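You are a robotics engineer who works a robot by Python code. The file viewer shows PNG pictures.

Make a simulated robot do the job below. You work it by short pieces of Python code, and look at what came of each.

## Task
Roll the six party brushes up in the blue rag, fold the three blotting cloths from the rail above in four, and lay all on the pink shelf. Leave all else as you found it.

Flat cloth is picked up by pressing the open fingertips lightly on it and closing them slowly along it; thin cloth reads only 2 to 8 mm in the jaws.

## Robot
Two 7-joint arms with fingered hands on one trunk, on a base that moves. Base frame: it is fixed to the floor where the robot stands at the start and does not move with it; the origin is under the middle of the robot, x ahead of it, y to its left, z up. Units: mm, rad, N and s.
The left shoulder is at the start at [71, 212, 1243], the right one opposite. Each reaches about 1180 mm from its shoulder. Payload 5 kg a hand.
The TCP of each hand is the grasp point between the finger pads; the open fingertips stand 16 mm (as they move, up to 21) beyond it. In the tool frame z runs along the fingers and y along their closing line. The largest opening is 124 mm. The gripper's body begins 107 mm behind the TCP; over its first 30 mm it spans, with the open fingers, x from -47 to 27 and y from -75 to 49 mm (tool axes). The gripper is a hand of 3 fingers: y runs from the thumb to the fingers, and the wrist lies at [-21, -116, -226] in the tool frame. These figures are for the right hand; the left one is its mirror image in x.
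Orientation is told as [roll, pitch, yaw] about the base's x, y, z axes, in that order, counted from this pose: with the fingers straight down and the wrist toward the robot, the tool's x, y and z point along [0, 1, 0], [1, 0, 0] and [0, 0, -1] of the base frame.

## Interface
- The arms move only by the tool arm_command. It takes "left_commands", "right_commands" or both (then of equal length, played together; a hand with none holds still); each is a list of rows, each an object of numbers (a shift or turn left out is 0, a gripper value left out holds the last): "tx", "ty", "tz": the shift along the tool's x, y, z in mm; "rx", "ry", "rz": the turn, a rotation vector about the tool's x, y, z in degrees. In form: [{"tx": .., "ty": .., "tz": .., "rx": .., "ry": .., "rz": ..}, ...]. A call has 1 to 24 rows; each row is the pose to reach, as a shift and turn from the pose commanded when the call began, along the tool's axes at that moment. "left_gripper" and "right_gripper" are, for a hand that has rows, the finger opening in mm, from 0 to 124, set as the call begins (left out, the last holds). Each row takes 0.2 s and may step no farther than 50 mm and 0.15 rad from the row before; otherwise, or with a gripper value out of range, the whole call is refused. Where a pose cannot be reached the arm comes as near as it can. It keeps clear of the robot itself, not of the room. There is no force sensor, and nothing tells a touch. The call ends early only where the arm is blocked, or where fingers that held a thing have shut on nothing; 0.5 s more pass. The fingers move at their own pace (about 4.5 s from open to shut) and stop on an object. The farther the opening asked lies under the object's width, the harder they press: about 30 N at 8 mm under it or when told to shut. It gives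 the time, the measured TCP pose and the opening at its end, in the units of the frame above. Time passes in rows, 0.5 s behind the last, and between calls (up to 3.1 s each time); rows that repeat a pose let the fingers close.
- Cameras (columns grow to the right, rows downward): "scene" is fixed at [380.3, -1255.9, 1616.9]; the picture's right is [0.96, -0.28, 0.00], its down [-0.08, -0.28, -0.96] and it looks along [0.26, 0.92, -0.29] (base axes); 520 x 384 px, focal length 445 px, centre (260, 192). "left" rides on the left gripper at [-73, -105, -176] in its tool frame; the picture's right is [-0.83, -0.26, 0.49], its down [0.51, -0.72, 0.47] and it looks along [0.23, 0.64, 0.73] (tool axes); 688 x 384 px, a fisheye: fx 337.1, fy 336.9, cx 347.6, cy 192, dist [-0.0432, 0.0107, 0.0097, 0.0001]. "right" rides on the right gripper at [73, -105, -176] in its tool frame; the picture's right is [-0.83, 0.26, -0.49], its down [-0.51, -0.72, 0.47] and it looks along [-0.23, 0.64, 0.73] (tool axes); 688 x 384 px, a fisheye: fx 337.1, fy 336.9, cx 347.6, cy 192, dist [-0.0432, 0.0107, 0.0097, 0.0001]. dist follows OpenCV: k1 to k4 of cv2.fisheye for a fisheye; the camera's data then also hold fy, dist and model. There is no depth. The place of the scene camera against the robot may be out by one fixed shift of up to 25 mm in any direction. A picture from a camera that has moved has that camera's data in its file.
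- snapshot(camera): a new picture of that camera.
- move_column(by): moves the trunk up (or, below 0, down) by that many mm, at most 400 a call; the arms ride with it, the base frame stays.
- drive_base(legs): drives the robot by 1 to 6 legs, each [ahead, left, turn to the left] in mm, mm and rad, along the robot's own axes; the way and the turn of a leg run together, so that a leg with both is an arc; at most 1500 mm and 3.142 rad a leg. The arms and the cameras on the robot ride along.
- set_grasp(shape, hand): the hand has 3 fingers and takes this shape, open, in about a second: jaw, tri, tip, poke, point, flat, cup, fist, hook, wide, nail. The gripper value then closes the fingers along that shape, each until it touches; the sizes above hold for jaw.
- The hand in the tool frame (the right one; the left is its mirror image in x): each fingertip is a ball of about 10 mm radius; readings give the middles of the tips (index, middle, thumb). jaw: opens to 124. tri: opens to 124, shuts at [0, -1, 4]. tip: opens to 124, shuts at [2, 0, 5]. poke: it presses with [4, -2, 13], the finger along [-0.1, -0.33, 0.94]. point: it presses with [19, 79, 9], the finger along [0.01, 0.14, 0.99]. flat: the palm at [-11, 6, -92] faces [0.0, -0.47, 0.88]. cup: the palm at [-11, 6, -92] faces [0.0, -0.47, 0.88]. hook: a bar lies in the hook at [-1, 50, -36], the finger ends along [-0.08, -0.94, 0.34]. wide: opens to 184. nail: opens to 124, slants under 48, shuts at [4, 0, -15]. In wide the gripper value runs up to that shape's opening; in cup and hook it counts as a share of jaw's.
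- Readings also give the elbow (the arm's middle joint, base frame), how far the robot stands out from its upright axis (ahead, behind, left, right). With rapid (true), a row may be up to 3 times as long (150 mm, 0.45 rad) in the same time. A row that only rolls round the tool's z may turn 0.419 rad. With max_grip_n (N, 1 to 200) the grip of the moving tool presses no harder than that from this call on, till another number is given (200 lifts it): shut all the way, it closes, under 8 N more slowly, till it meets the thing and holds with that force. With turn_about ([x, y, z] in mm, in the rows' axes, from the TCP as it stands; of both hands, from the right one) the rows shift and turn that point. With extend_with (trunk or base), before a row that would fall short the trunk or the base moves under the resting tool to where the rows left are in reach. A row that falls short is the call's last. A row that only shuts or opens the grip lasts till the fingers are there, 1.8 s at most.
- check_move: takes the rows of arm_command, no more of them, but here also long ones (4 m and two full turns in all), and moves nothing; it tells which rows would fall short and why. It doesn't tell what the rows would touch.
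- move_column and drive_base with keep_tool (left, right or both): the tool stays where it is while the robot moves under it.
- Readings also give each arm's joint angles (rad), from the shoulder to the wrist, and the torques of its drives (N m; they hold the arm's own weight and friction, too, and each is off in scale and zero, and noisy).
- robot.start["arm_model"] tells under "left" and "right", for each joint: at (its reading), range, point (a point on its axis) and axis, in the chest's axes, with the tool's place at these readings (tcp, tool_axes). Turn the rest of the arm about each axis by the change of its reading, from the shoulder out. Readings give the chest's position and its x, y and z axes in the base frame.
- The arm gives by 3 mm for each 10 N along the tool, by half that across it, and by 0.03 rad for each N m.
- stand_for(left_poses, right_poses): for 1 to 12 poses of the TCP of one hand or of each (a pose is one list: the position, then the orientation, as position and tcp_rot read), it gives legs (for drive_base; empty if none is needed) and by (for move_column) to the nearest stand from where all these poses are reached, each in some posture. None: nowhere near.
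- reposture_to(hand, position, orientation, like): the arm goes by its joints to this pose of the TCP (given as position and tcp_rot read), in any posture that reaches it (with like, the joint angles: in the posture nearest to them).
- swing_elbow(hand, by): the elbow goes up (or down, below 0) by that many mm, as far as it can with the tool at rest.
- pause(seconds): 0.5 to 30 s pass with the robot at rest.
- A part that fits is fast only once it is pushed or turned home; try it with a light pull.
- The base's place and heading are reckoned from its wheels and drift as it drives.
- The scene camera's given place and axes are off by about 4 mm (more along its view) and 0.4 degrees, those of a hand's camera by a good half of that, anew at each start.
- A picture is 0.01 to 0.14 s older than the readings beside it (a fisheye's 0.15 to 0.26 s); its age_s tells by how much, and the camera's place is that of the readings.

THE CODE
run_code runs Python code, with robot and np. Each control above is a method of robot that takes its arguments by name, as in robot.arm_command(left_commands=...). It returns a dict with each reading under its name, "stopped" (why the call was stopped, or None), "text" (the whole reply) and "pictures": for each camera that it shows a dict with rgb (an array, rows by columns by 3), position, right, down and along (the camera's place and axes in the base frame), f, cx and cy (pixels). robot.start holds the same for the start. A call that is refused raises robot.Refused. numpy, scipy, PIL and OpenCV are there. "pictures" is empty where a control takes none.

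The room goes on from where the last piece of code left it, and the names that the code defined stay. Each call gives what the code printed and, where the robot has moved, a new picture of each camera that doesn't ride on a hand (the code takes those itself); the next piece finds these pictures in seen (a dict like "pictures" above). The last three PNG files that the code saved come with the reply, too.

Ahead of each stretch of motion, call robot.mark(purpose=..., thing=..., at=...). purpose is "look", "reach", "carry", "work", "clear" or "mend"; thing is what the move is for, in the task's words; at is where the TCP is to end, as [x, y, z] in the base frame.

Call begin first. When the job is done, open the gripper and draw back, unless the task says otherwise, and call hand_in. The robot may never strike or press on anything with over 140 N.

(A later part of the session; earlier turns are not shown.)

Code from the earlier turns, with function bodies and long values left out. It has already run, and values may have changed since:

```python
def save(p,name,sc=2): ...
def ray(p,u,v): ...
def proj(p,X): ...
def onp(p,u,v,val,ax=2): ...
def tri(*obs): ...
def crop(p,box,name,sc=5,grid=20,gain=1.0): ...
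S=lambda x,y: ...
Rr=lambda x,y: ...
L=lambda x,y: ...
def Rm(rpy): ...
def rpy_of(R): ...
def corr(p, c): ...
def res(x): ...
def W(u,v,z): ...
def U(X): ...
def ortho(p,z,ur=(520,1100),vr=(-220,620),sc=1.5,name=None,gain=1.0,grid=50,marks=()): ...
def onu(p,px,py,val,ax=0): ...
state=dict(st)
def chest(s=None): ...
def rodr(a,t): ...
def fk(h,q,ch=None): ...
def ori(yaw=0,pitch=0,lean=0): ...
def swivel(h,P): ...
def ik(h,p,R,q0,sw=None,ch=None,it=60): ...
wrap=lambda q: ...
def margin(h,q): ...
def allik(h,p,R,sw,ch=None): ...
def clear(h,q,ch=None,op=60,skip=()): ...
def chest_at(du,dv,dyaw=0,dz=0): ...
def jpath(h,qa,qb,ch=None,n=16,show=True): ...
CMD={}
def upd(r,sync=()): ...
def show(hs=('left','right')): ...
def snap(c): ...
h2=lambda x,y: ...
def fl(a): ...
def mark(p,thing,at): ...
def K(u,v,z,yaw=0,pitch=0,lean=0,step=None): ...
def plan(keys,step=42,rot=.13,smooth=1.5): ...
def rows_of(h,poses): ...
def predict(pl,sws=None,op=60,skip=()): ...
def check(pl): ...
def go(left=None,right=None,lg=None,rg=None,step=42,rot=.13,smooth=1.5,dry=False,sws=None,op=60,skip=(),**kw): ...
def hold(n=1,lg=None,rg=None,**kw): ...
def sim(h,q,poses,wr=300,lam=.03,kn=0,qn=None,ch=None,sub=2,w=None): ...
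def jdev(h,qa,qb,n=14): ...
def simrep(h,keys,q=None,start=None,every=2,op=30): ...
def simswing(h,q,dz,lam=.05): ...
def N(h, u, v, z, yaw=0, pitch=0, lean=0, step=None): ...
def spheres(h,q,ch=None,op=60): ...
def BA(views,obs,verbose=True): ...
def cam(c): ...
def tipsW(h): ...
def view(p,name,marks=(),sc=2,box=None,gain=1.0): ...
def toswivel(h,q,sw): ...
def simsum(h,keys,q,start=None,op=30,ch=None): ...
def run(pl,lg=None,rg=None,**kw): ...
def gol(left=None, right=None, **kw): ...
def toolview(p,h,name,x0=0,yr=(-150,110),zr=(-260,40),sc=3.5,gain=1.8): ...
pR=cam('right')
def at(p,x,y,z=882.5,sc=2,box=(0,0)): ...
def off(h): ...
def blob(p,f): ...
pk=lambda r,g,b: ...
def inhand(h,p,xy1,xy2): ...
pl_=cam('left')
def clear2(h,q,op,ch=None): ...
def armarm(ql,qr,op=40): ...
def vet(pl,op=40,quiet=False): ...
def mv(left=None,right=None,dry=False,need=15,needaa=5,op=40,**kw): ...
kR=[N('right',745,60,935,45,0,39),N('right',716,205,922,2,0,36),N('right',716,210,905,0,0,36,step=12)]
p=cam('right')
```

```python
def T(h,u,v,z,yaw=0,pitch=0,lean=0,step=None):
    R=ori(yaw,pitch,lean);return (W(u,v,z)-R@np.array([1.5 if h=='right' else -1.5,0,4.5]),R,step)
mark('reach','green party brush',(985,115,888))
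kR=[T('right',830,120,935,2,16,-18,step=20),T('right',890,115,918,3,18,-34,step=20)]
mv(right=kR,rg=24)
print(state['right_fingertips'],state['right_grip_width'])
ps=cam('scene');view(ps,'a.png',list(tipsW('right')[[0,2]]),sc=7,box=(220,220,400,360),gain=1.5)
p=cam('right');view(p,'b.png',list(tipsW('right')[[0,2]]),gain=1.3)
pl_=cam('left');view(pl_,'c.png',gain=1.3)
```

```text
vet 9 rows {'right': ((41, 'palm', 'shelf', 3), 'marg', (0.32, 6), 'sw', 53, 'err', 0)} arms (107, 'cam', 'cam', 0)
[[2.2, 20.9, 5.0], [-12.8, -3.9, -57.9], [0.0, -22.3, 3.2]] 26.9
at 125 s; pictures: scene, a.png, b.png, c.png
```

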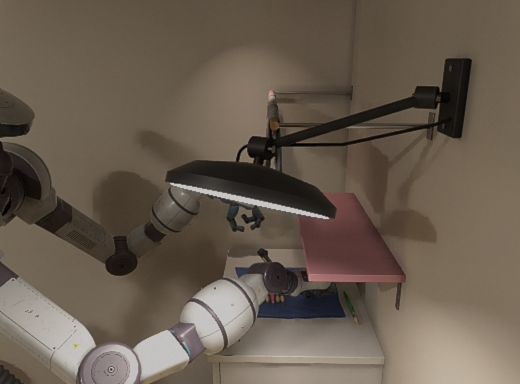

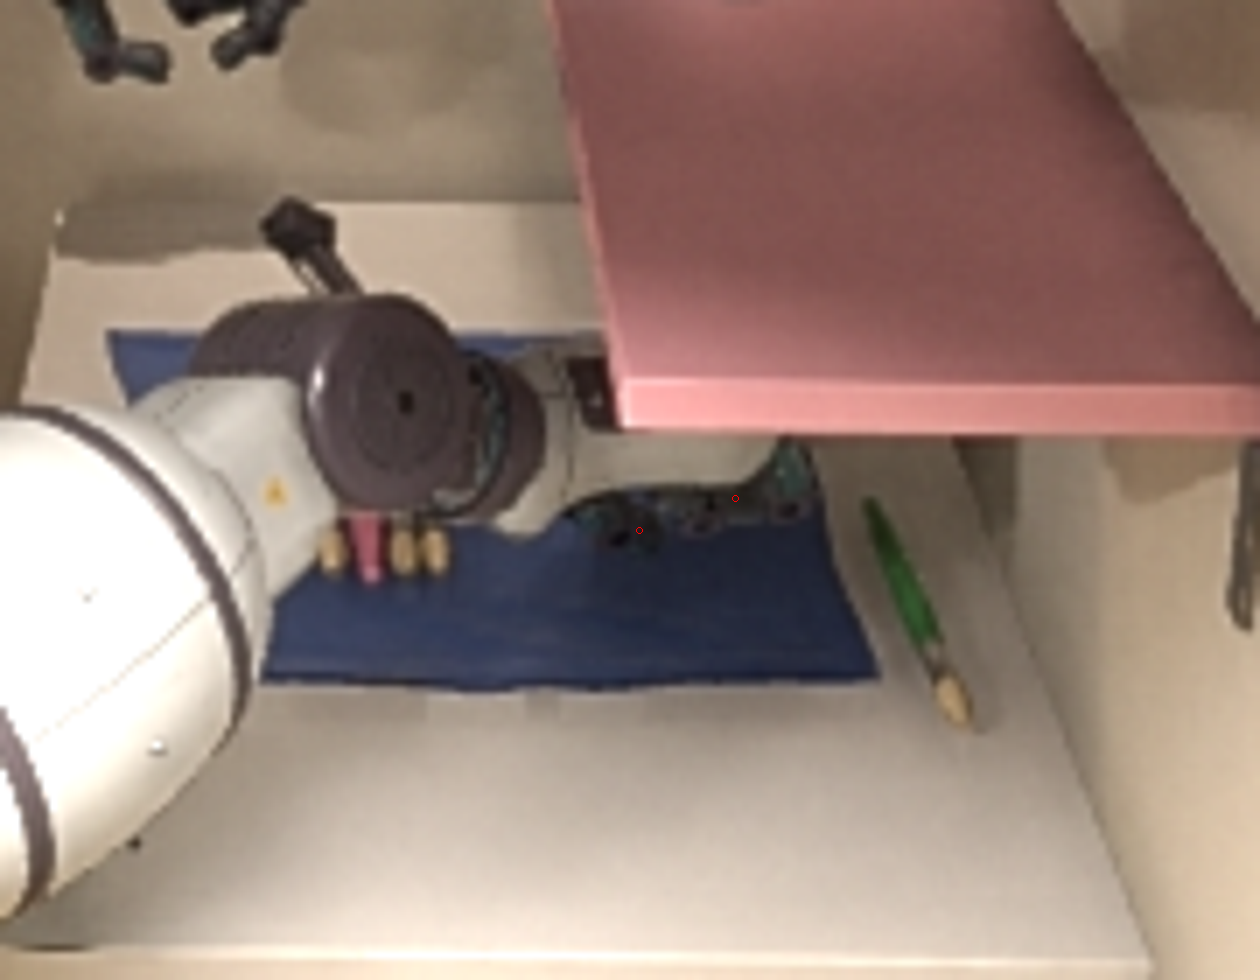

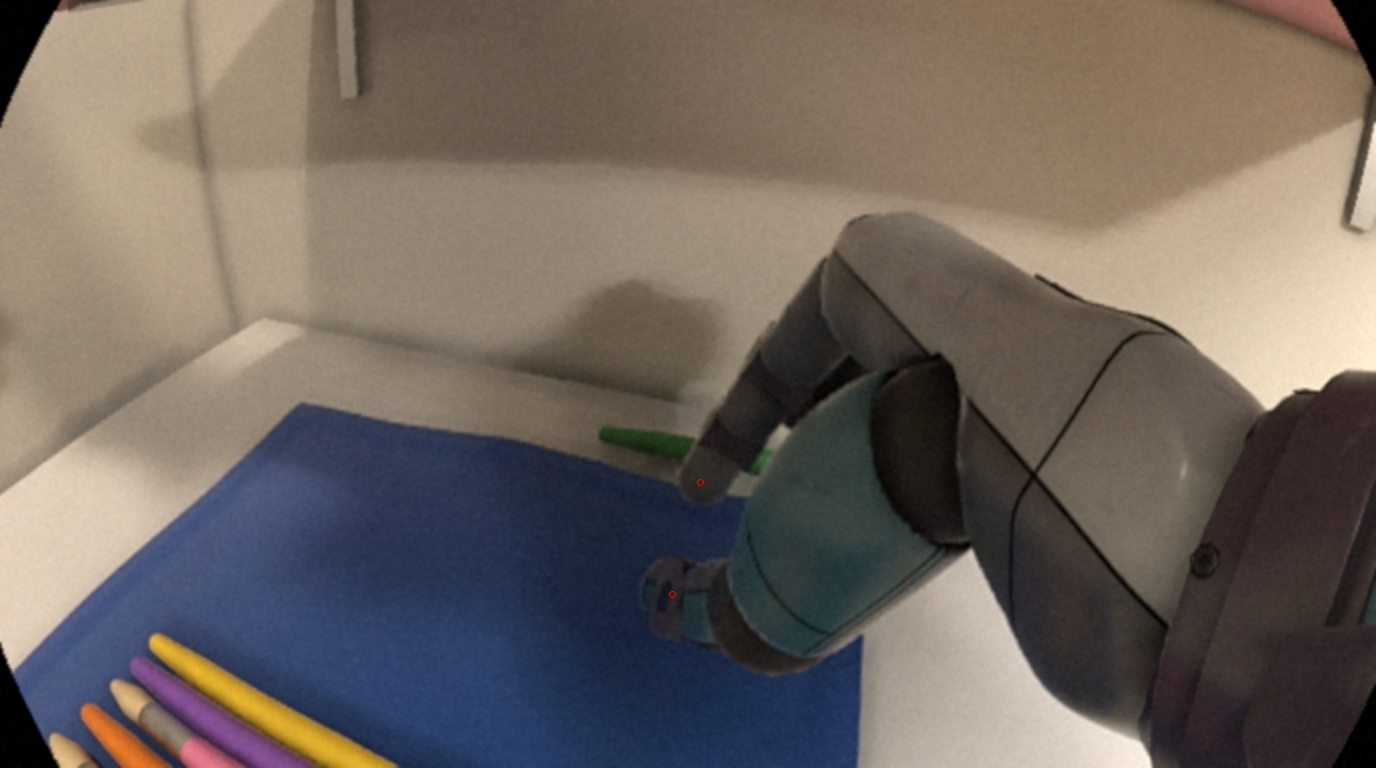

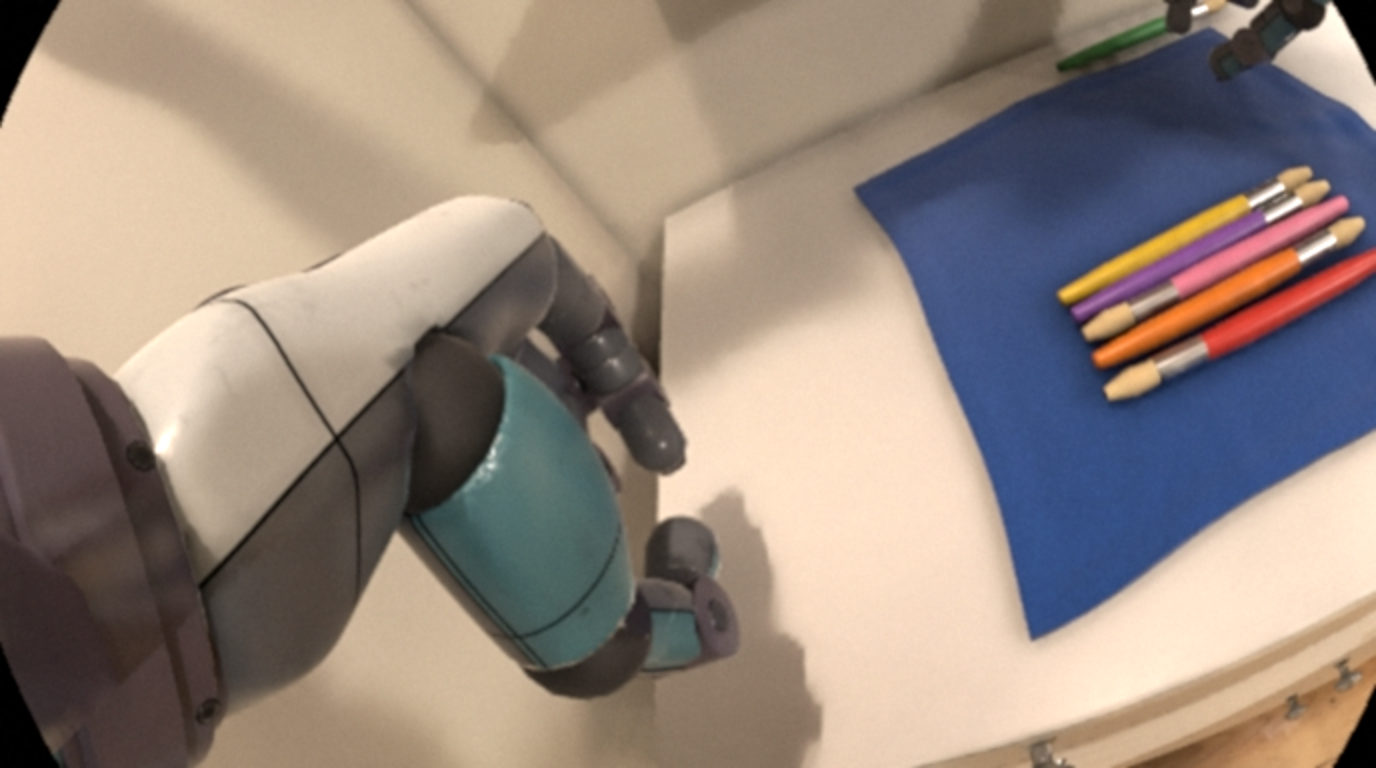

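```python
print('bracket',U(tri((p,*h2(349,98)),(pR,*h2(990,161)))[0]),tri((p,*h2(349,98)),(pR,*h2(990,161)))[1])
print('green end',at(p,601,433),at(p,680,449),at(p,765,460),'left cam',at(pl_,1058,67),at(pl_,1165,24),'edge',at(p,660,398,876.5),at(p,264,318,876.5),'rag',at(p,650,476,879),at(p,740,496,879))
print('tri green',U(tri((p,*h2(601,433)),(pl_,*h2(1058,67)))[0]))
SOFT=['back']
kR=[T('right',975,112,906,-3,13,-39,step=25),T('right',983,112,900,-4,9,-39,step=8),T('right',983.5,112,889,-4,5,-39,step=6)]
mv(right=kR,dry=True,op=20);
```

```text
bracket [1030.46712784  386.44096371 1041.5       ] [0.6, 0.6]
green end [979.2 190.  882.5] [980.8 149.4 882.5] [986.6 109.3 882.5] left cam [986.3 191.3 882.5] [991.7  82.8 882.5] edge [1029.6  178.5  876.5] [1023.5  522.4  876.5] rag [960.5 156.6 879. ] [961.3 114.2 879. ]
tri green [983.04486354 191.48902387 881.7       ]
 vet 9 rows {'right': ((17, 'palm', 'back', 8), 'marg', (0.69, 2), 'sw', 52, 'err', 0)} arms (299, 'cam', 'cam', 0)
 check: every row is in reach
right fingertips at the last pose, as now bent (base frame): [[993.0, -190.0, 891.0], [948.0, -226.0, 929.0], [952.0, -177.0, 887.0]]
at 125 s; pictures: scene
```

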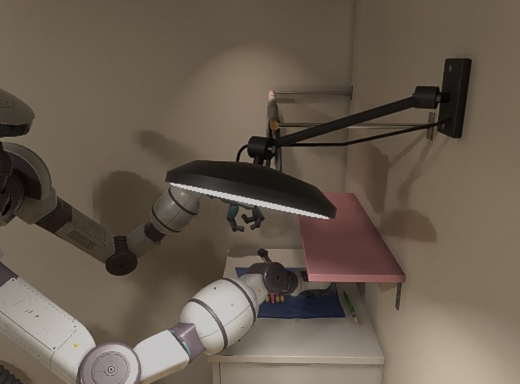

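```python
tq=np.array(state['right_joint torques'])
mv(right=[T('right',972,112,907,-3,13,-39,step=25),T('right',983,112,901,-4,10,-39,step=8)],rg=20,op=20,need=10)
print(off('right'),state['right_fingertips'],state['right_grip_width'],(np.array(state['right_joint torques'])-tq).round(1));print(tipsW('right').round(1))
ps=cam('scene');view(ps,'a.png',list(tipsW('right')[[0,2]]),sc=7,box=(220,220,400,360),gain=1.5)
p=cam('right');view(p,'b.png',list(tipsW('right')[[0,2]])+[(985.5,112,882.5),(982,191,882.5)],gain=1.5,sc=4,box=(200,100,500,384))
```

```text
vet 7 rows {'right': ((25, 'palm', 'back', 6), 'marg', (0.72, 2), 'sw', 52, 'err', 0)} arms (299, 'cam', 'cam', 0)
[ 0.2  0.6 -0.3] [[1.8, 20.6, 6.5], [-13.8, -4.2, -56.9], [-0.4, -20.5, 4.2]] 18.5 [ 4.4 -1.6 -2.8  0.2  0.3  0.1  0. ]
[[1003.8  112.6  902.9]
 [ 968.9   63.   937.6]
 [ 963.1  112.3  896.2]]
at 127 s; pictures: scene, a.png, b.png
```

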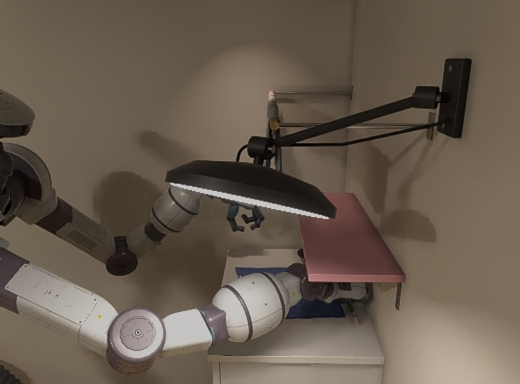

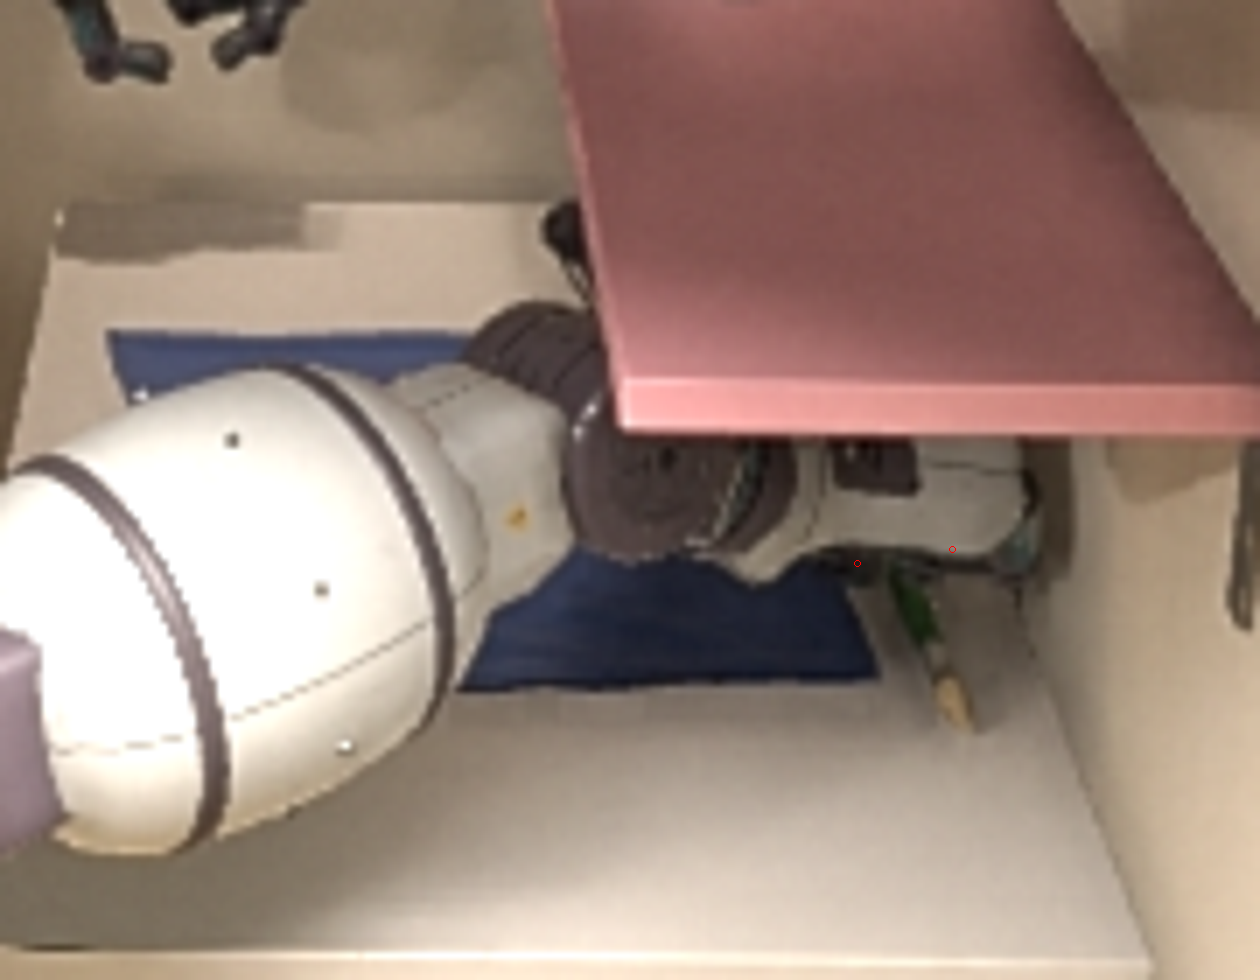

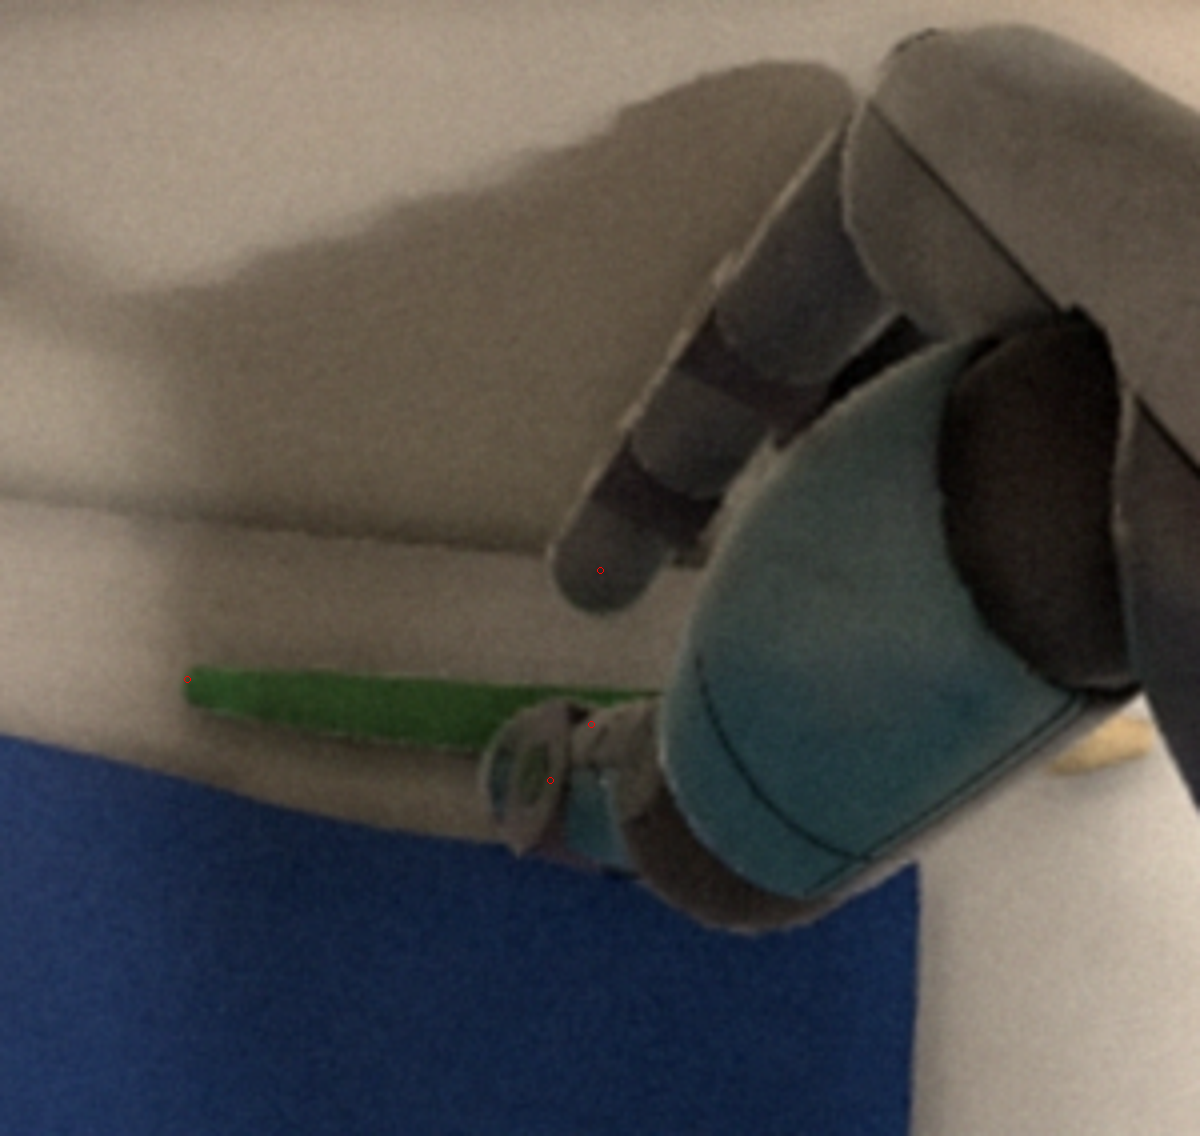

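```python
mv(right=[T('right',983.5,112,888.5,-4,5,-39,step=5)],op=20,need=10,smooth=1)
print(off('right'),state['right_fingertips'],state['right_grip_width'],(np.array(state['right_joint torques'])-tq).round(1));print(tipsW('right').round(1))
assert np.abs(off('right')).max()<4.5
hold(3,rg=0,max_grip_n=9);print(state['right_grip_width'],state['right_fingertips'],off('right'));print(tipsW('right').round(1))
p=cam('right');view(p,'b.png',list(tipsW('right')[[0,2]])+[(985.5,112,882.5),(982,191,882.5)],gain=1.5,sc=4,box=(200,100,500,384))
```

```text
vet 4 rows {'right': ((17, 'palm', 'back', 3), 'marg', (0.7, 2), 'sw', 52, 'err', 0)} arms (366, 'cam', 'cam', 0)
 off right [-0.1  0.4  2.7]
[-0.1  0.4  2.7] [[1.8, 20.6, 6.5], [-13.8, -4.2, -56.9], [2.7, -20.0, 3.1]] 19.2 [ 2.1 -1.5 -5.3 -2.1  0.1 -0.7 -0.4]
[[1004.1  112.5  891.6]
 [ 972.5   62.5  928.7]
 [ 963.4  113.9  891.3]]
 off right [-0.2  0.8  2.7]
0.8 [[3.2, 9.1, 6.1], [-13.2, -3.8, -64.5], [2.2, -15.0, 3.3]] [-0.2  0.8  2.7]
[[992.5 114.5 891.8]
 [971.7  58.6 935. ]
 [968.3 113.6 891.2]]
at 130 s; pictures: scene, b.png
```

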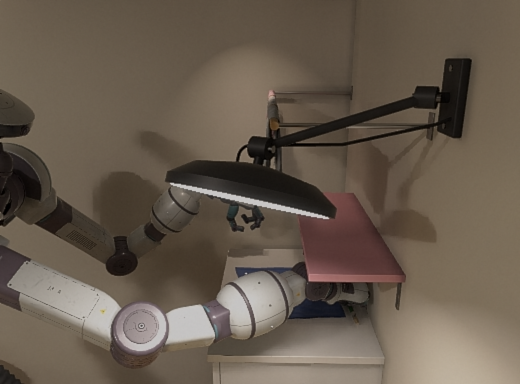

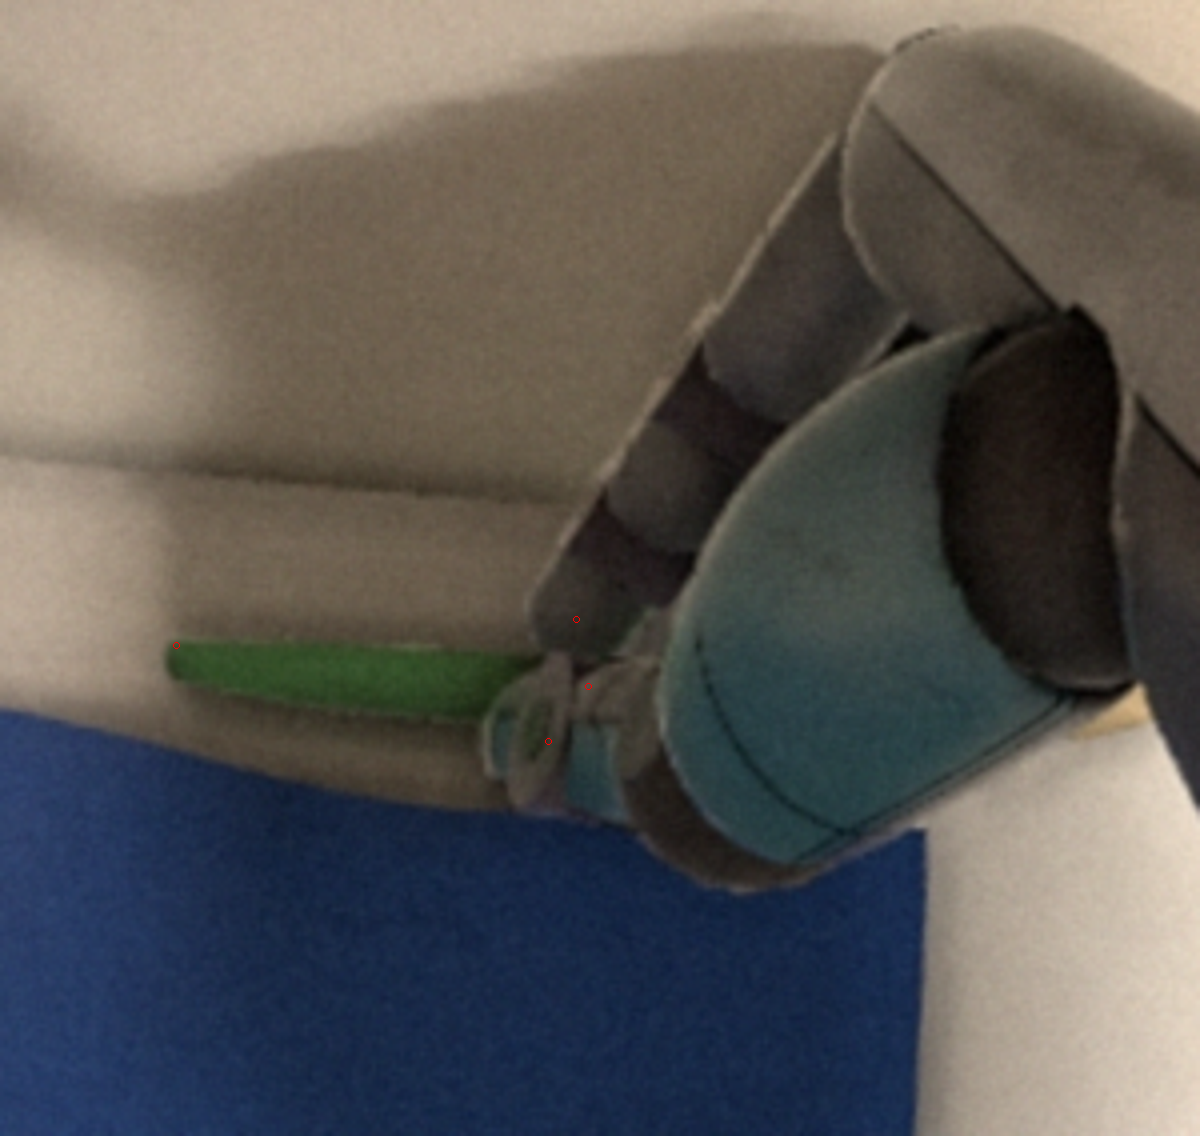

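```python
mark('carry','green party brush',(700,215,895))
mv(right=[T('right',981,112,902,-4,6,-39,step=5),T('right',900,125,910,-3,8,-39,step=22)],op=10,need=10,smooth=1)
print(state['right_grip_width'],state['right_fingertips'],off('right'))
p=cam('right');view(p,'b.png',list(tipsW('right')[[0,2]]),gain=1.4)
pl_=cam('left');view(pl_,'c.png',gain=1.3,sc=4,box=(400,0,688,260))
```

```text
vet 8 rows {'right': ((18, 'palm', 'back', 0), 'marg', (0.69, 2), 'sw', 52, 'err', 0)} arms (304, 'cam', 'cam', 7)
!! ['stopped in row 7 (right hand): the held thing left the tool; the commanded pose is now the measured one']
STOPPED stopped in row 7 (right hand): the held thing left the tool; the commanded pose is now the measured one
Traceback (most recent call last):
  File "code70", line 3, in <module>
    mv(right=[T('right',981,112,902,-4,6,-39,step=5),T('right',900,125,910,-3,8,-39,step=22)],op=10,need=10,smooth=1)
    ~~^^^^^^^^^^^^^^^^^^^^^^^^^^^^^^^^^^^^^^^^^^^^^^^^^^^^^^^^^^^^^^^^^^^^^^^^^^^^^^^^^^^^^^^^^^^^^^^^^^^^^^^^^^^^^^^
  File "code61", line 35, in mv
    return run(pl,**kw)
  File "code37", line 14, in run
    upd(r,list(pl));print('STOPPED',r['stopped']);raise RuntimeError('stopped')
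                                                  ^^^^^^^^^^^^^^^^^^^^^^^^^^^^^
RuntimeError: stopped
at 132 s; pictures: scene
```

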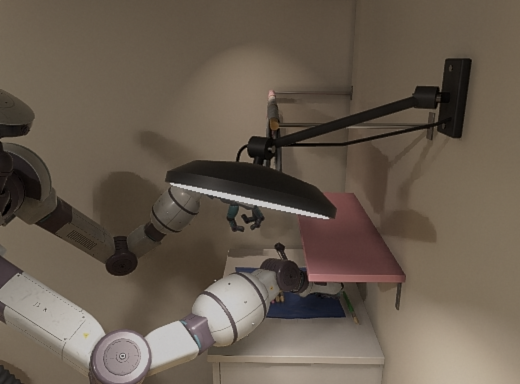

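```python
show(['right']);print(tipsW('right').round(1))
p=cam('right');view(p,'a.png',list(tipsW('right')[[0,2]]),gain=1.4)
pl_=cam('left');view(pl_,'b.png',gain=1.3,sc=4,box=(400,0,688,260))
ps=cam('scene');view(ps,'c.png',list(tipsW('right')[[0,2]]),sc=7,box=(220,220,400,360),gain=1.5)
```

```text
right tcp [911.9 120.2 912.4] ypl [ -3.4   7.7 -39. ] w 0.0 q [ 1.42  0.39 -0.88  1.27  0.64 -0.77  1.13] sw 52 elb [ 437. -320. 1001.] (30, 'wrist', 'shelf')
t 132.0 stopped stopped in row 7 (right hand): the held thing left the tool; the commanded pose is now the measured one base [-78.3, -7.9, -0.133] chest [-26.1, -17.3, 1252.9] [-438.0, 126.0]
[[917.9 126.2 911.6]
 [899.2  66.9 956.8]
 [900.3 123.  908.2]]
at 132 s; pictures: a.png, b.png, c.png
```

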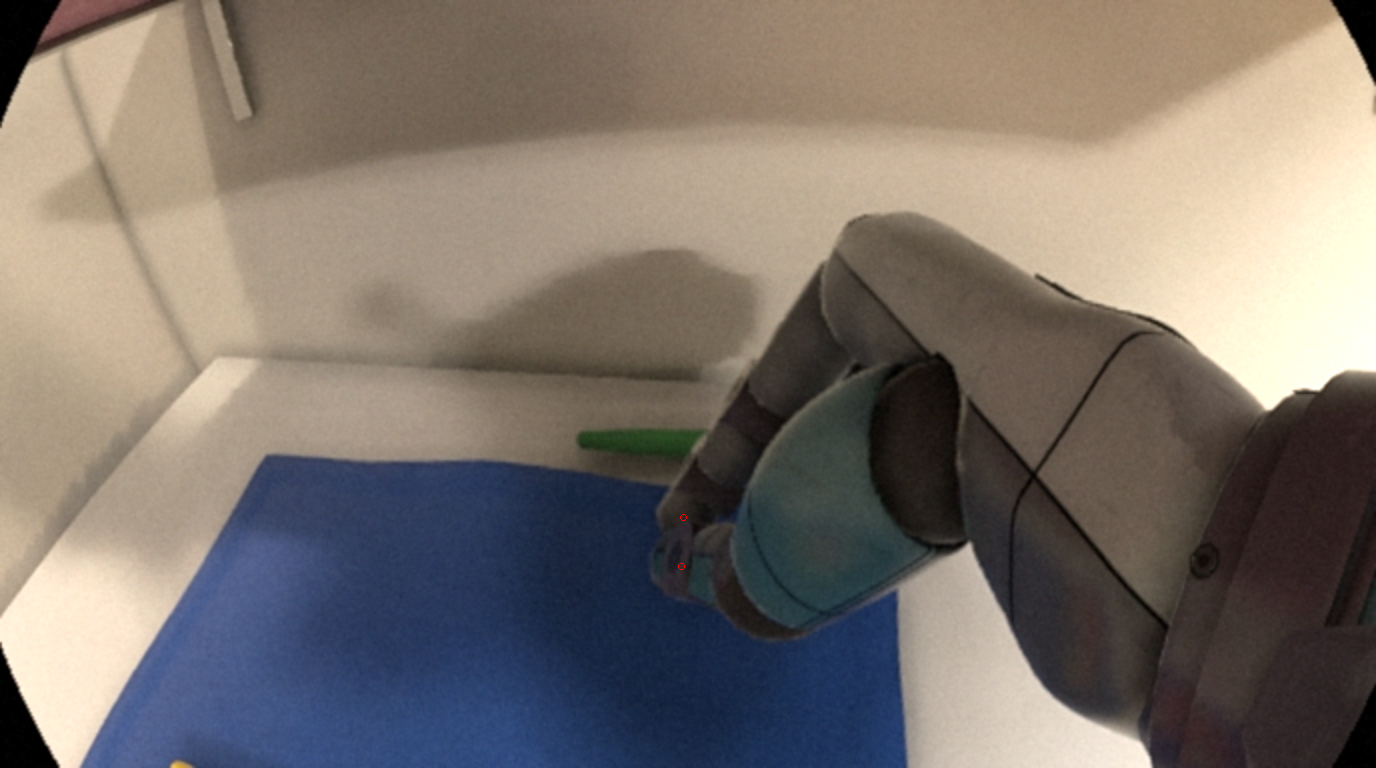

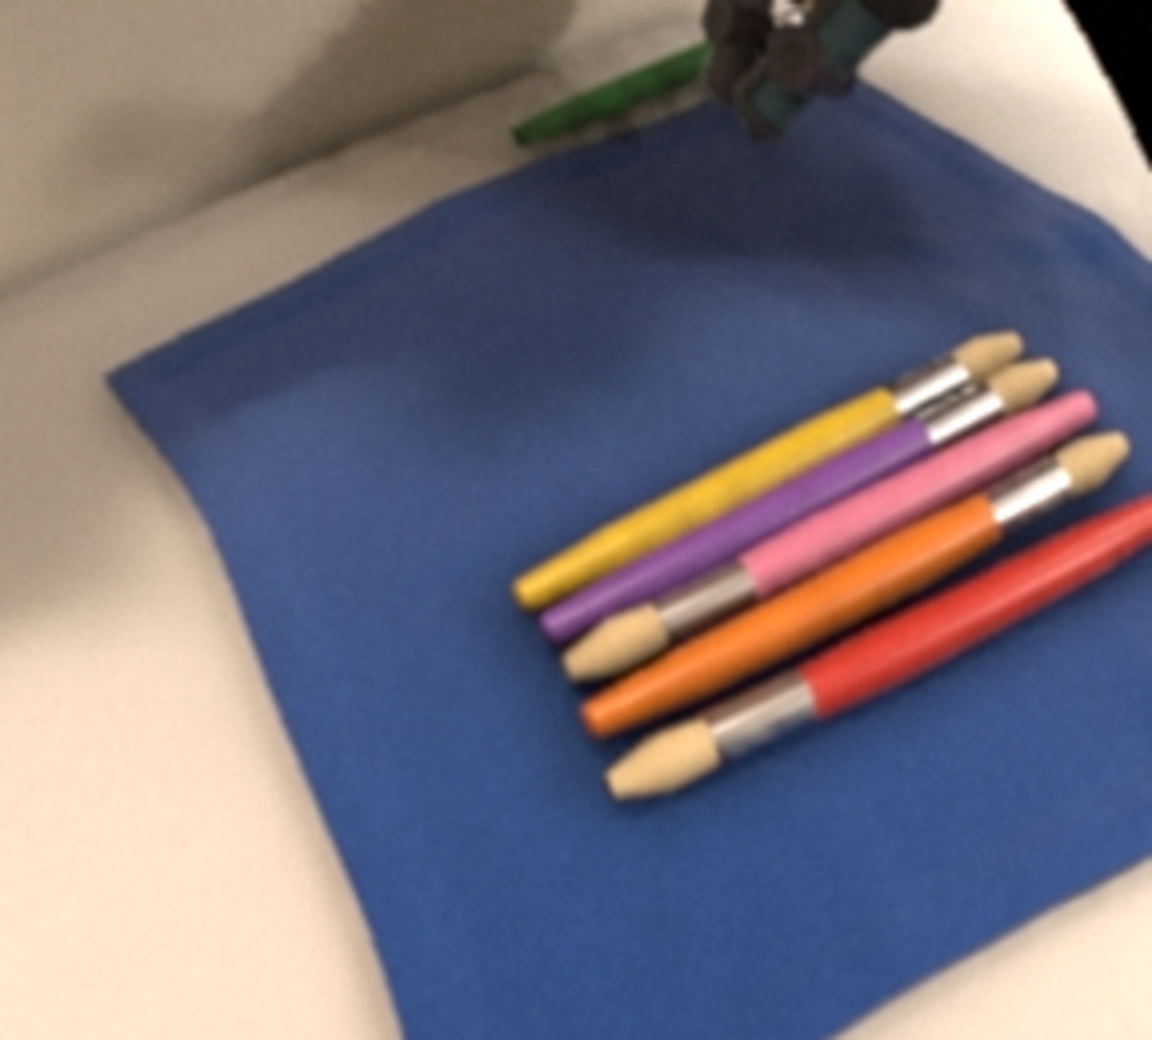

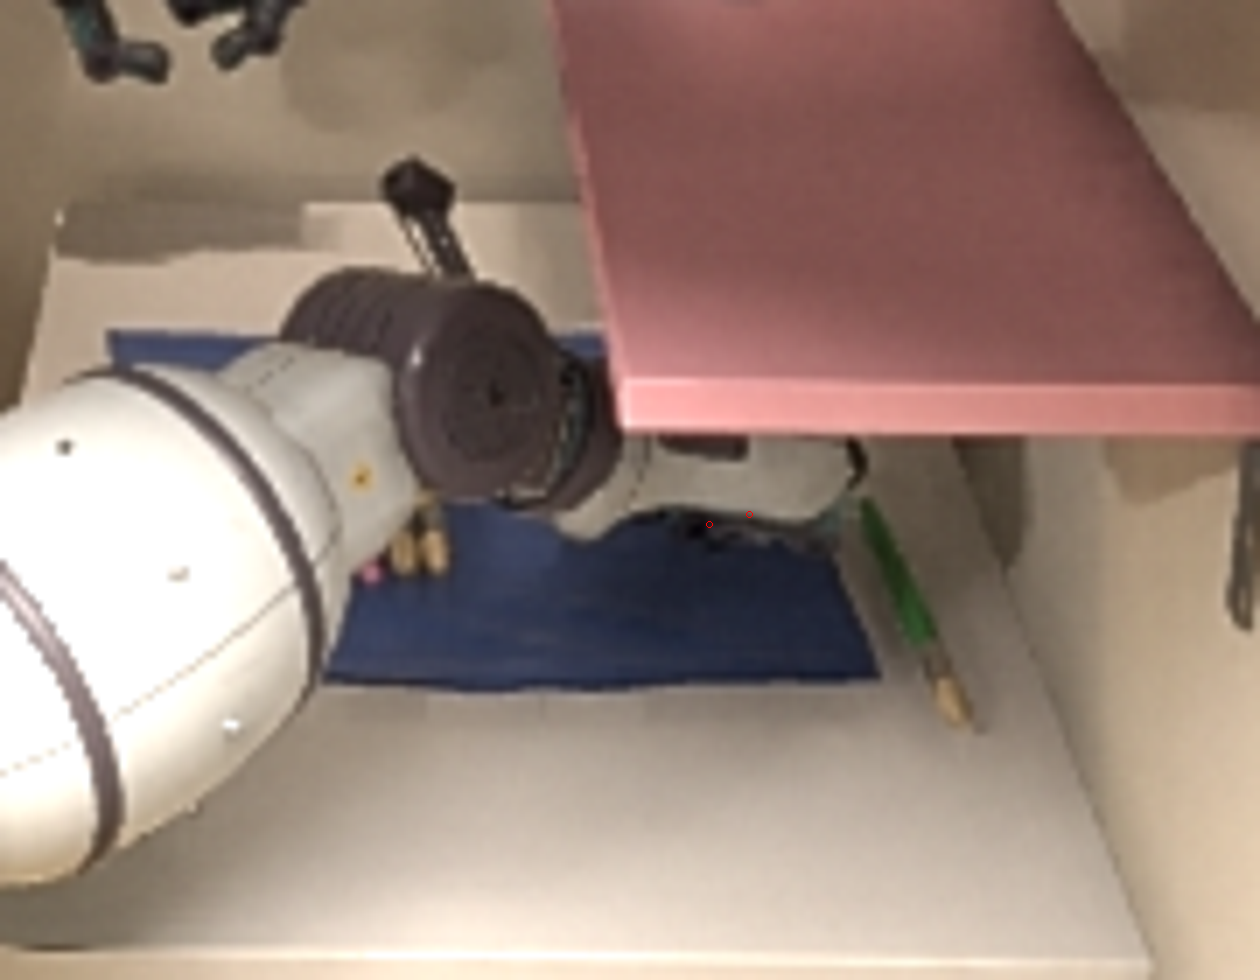

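```python
print('green',at(p,578,439),at(p,640,441),at(p,700,443),'rag edge',at(p,600,475,879),at(p,665,487,879),at(p,268,455,879))
ortho(ps,882.5,ur=(930,1050),vr=(-20,230),sc=5,name='a.png',gain=1.6,grid=10)
```

```text
green [978.3 194.  882.5] [980.7 165.1 882.5] [982.7 138.4 882.5] rag edge [961.4 178.2 879. ] [958.7 148.2 879. ] [940.6 378.8 879. ]
at 132 s; pictures: a.png
```

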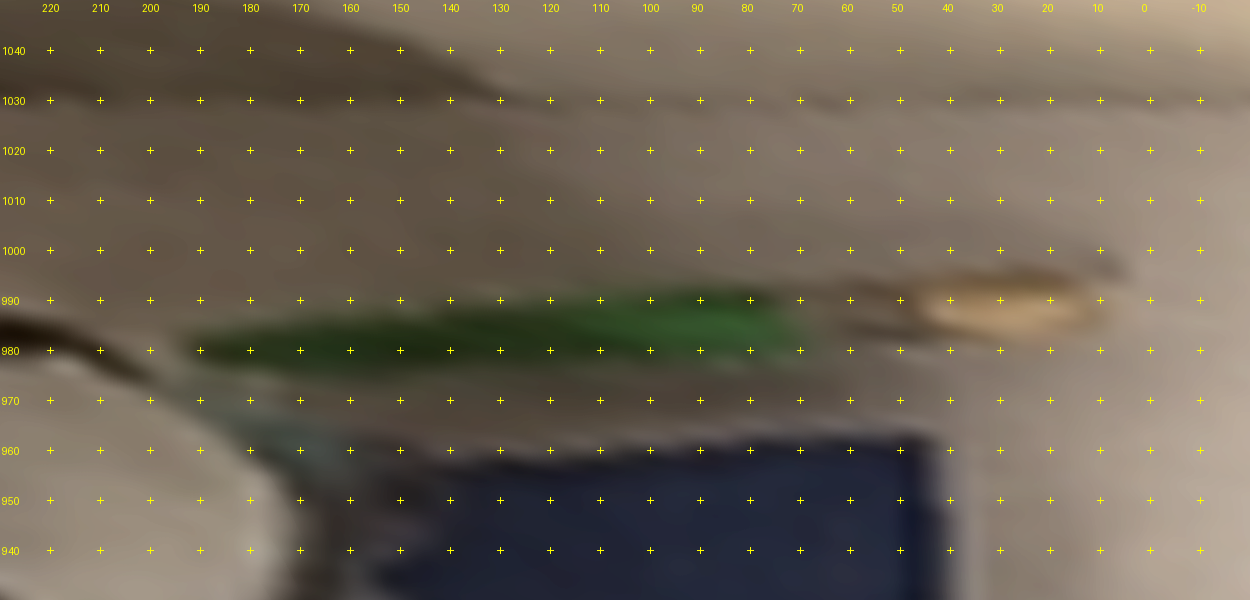

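```python
mark('mend','green party brush',(987,116,888))
mv(right=[T('right',975,117,907,-7,12,-39,step=22),T('right',987,117,901,-8,9,-39,step=8),T('right',987,117,886.5,-8,4,-39,step=6)],rg=17,op=15,need=10,smooth=1.2)
print(off('right'),state['right_fingertips'],state['right_grip_width'],(np.array(state['right_joint torques'])-tq).round(1));print(tipsW('right').round(1))
p=cam('right');view(p,'b.png',list(tipsW('right')[[0,2]])+[(983.5,117,882.5),(979,193,882.5)],gain=1.5,sc=4,box=(200,100,500,384))
```

```text
vet 9 rows {'right': ((18, 'palm', 'back', 8), 'marg', (0.67, 2), 'sw', 51, 'err', 0)} arms (316, 'cam', 'cam', 0)
 off right [-0.7 -0.9  4.1]
[-0.7 -0.9  4.1] [[2.0, 19.6, 4.3], [-12.9, -3.7, -56.9], [2.0, -18.1, 2.9]] 18.8 [-0.2 -2.  -6.  -1.8  0.5 -1.  -0.5]
[[1005.6  113.7  892.4]
 [ 973.2   67.5  928.7]
 [ 968.2  118.   890.9]]
at 134 s; pictures: scene, b.png
```

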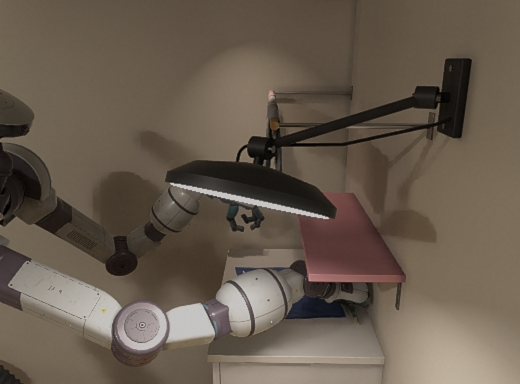

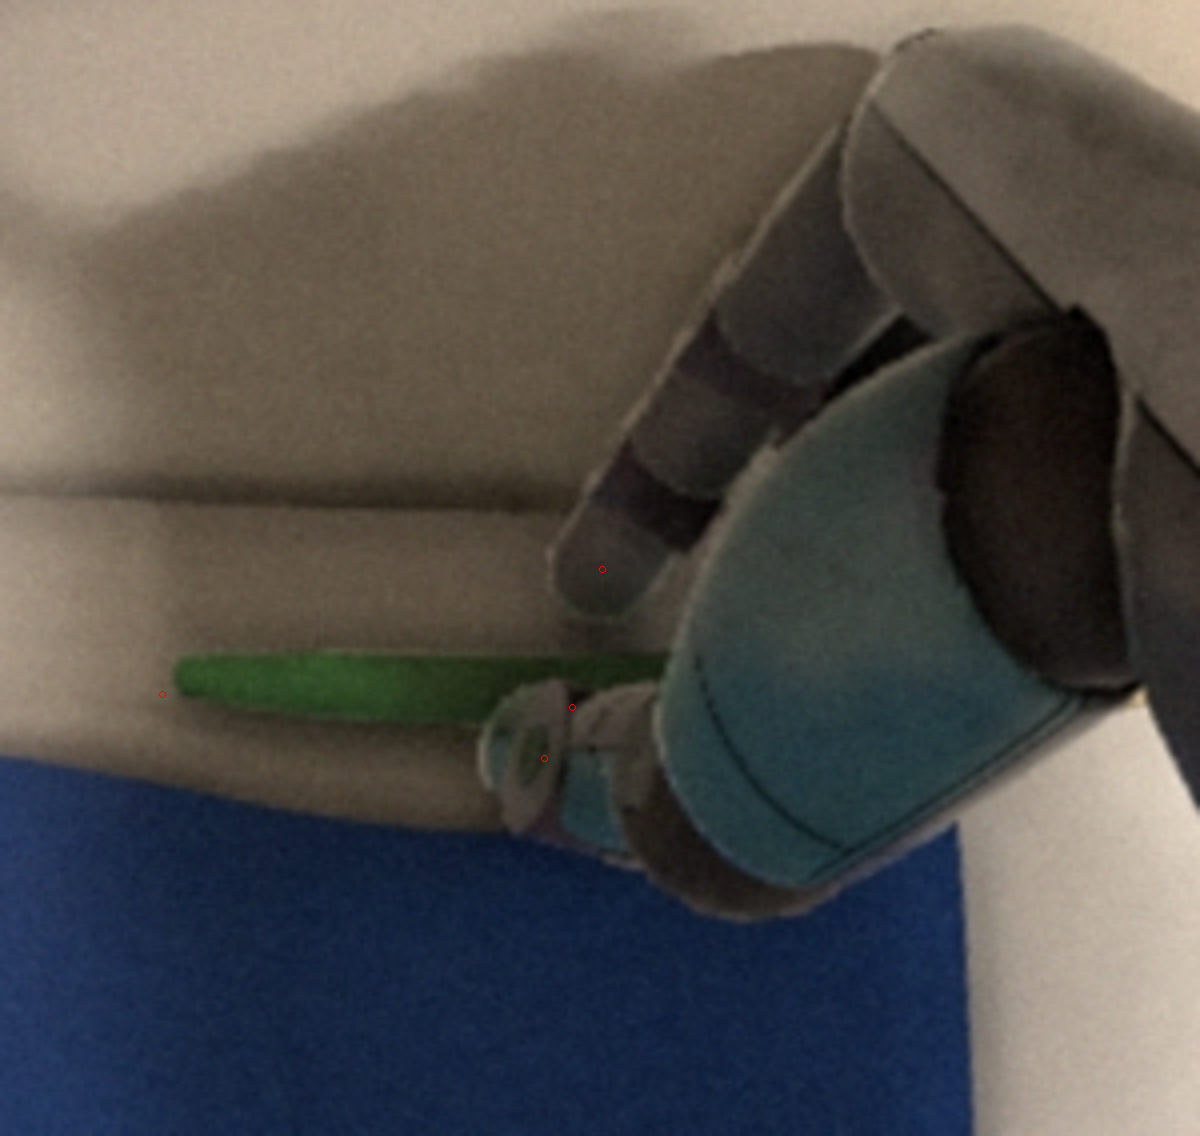

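```python
hold(3,rg=0,max_grip_n=8);print(state['right_grip_width'],state['right_fingertips'],off('right'));print(tipsW('right').round(1))
kR=[T('right',987,110,889,-7,4,-39,step=6),T('right',987,30,889,-5,4,-39,step=20)]
mv(right=kR,op=10,need=10,smooth=1)
print(state['right_grip_width'],state['right_fingertips'],off('right'));print(tipsW('right').round(1))
p=cam('right');view(p,'a.png',list(tipsW('right')[[0,2]]),gain=1.3)
mv(right=[T('right',980,-42,889,-4,4,-39,step=20),T('right',880,-44,888,-2,4,-34,step=25),T('right',780,-44,888,0,3,-22,step=25)],dry=True,op=10);
```

```text
off right [-0.7  0.5  3.9]
3.1 [[2.7, 12.5, 6.5], [-12.0, -4.9, -63.9], [2.4, -11.7, 3.4]] [-0.7  0.5  3.9]
[[999.  118.  890.5]
 [970.9  65.3 934.3]
 [974.6 119.1 891. ]]
 vet 7 rows {'right': ((13, 'palm', 'back', 6), 'marg', (0.68, 2), 'sw', 53, 'err', 0)} arms (372, 'cam', 'cam', 0)
 off right [0.3 0.5 2.7]
3.9 [[2.8, 11.2, 4.9], [-12.1, -4.2, -64.7], [1.6, -10.2, 2.4]] [0.3 0.5 2.7]
[[998.5  30.8 893. ]
 [975.  -22.9 936.2]
 [976.9  30.2 892.6]]
 vet 14 rows {'right': ((14, 'palm', 'back', 0), 'marg', (0.76, 4), 'sw', 64, 'err', 0)} arms (364, 'cam', 'cam', 13)
 check: every row is in reach
right fingertips at the last pose, as now bent (base frame): [[744.0, -274.0, 888.0], [715.0, -307.0, 947.0], [723.0, -269.0, 889.0]]
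at 138 s; pictures: scene, a.png
```

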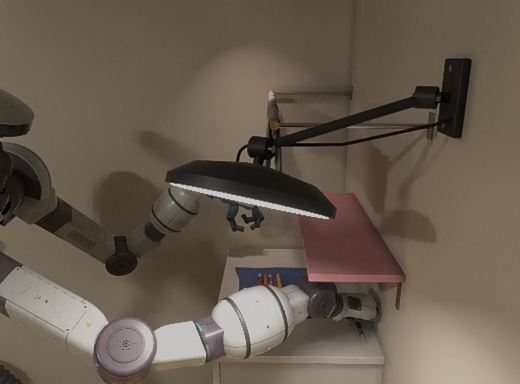

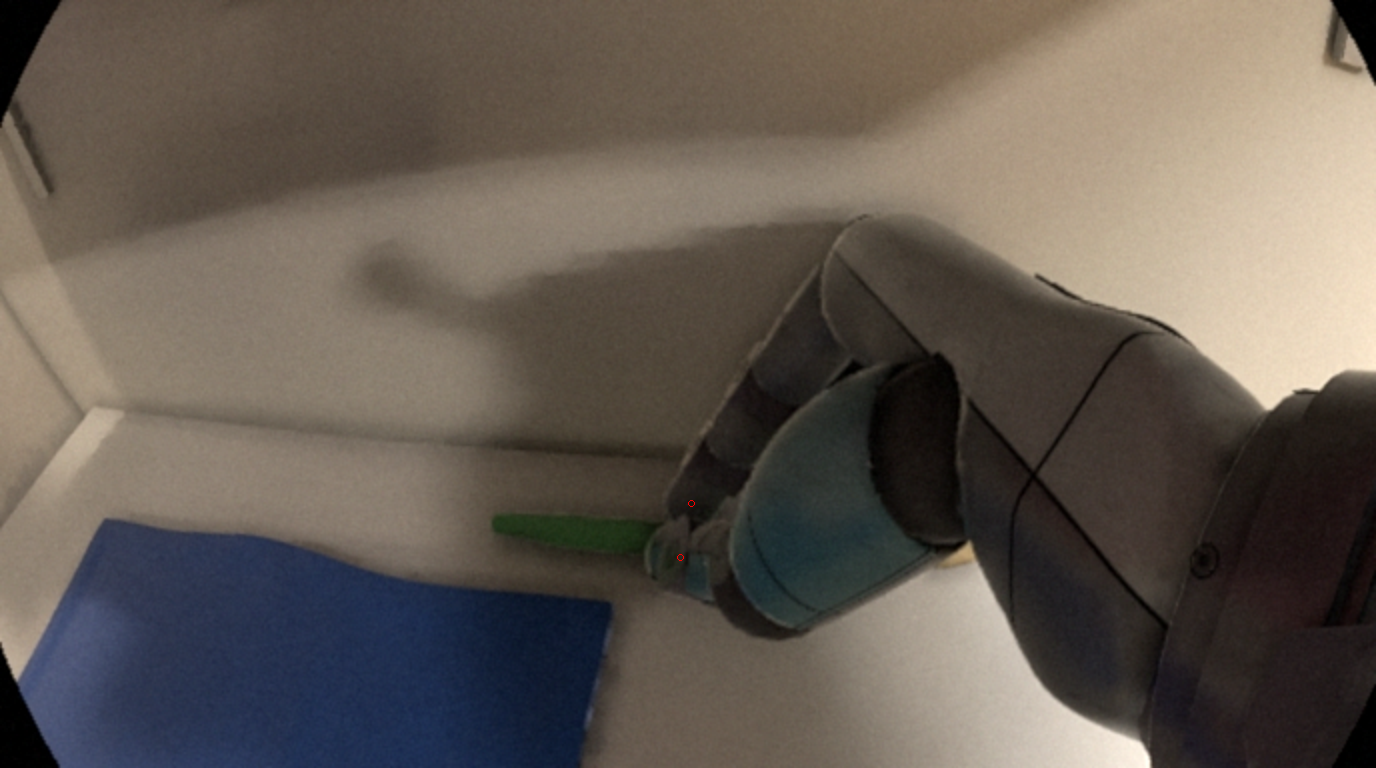

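```python
print('end',at(p,492,523),at(p,650,536),'rag corner',at(p,611,602,879))
mv(right=[T('right',985,-42,888.5,-4,4,-39,step=20),T('right',930,-45,888,-3,4,-37,step=15)],op=10,need=10,smooth=1)
print(state['right_grip_width'],state['right_fingertips'],off('right'));print(tipsW('right').round(1))
p=cam('right');view(p,'a.png',list(tipsW('right')[[0,2]]),gain=1.3)
```

```text
end [988.3 107.6 882.5] [990.9  45.6 882.5] rag corner [964.7  53.7 879. ]
 vet 9 rows {'right': ((13, 'palm', 'back', 0), 'marg', (0.82, 2), 'sw', 58, 'err', 0)} arms (443, 'cam', 'cam', 0)
 off right [ 0.6 -0.6  5.5]
2.9 [[4.0, 8.5, 3.8], [-12.1, -4.2, -64.7], [1.3, -8.8, 3.2]] [ 0.6 -0.6  5.5]
[[939.  -44.5 896.2]
 [920.1 -97.8 940. ]
 [921.7 -46.1 893.8]]
at 140 s; pictures: scene, a.png
```

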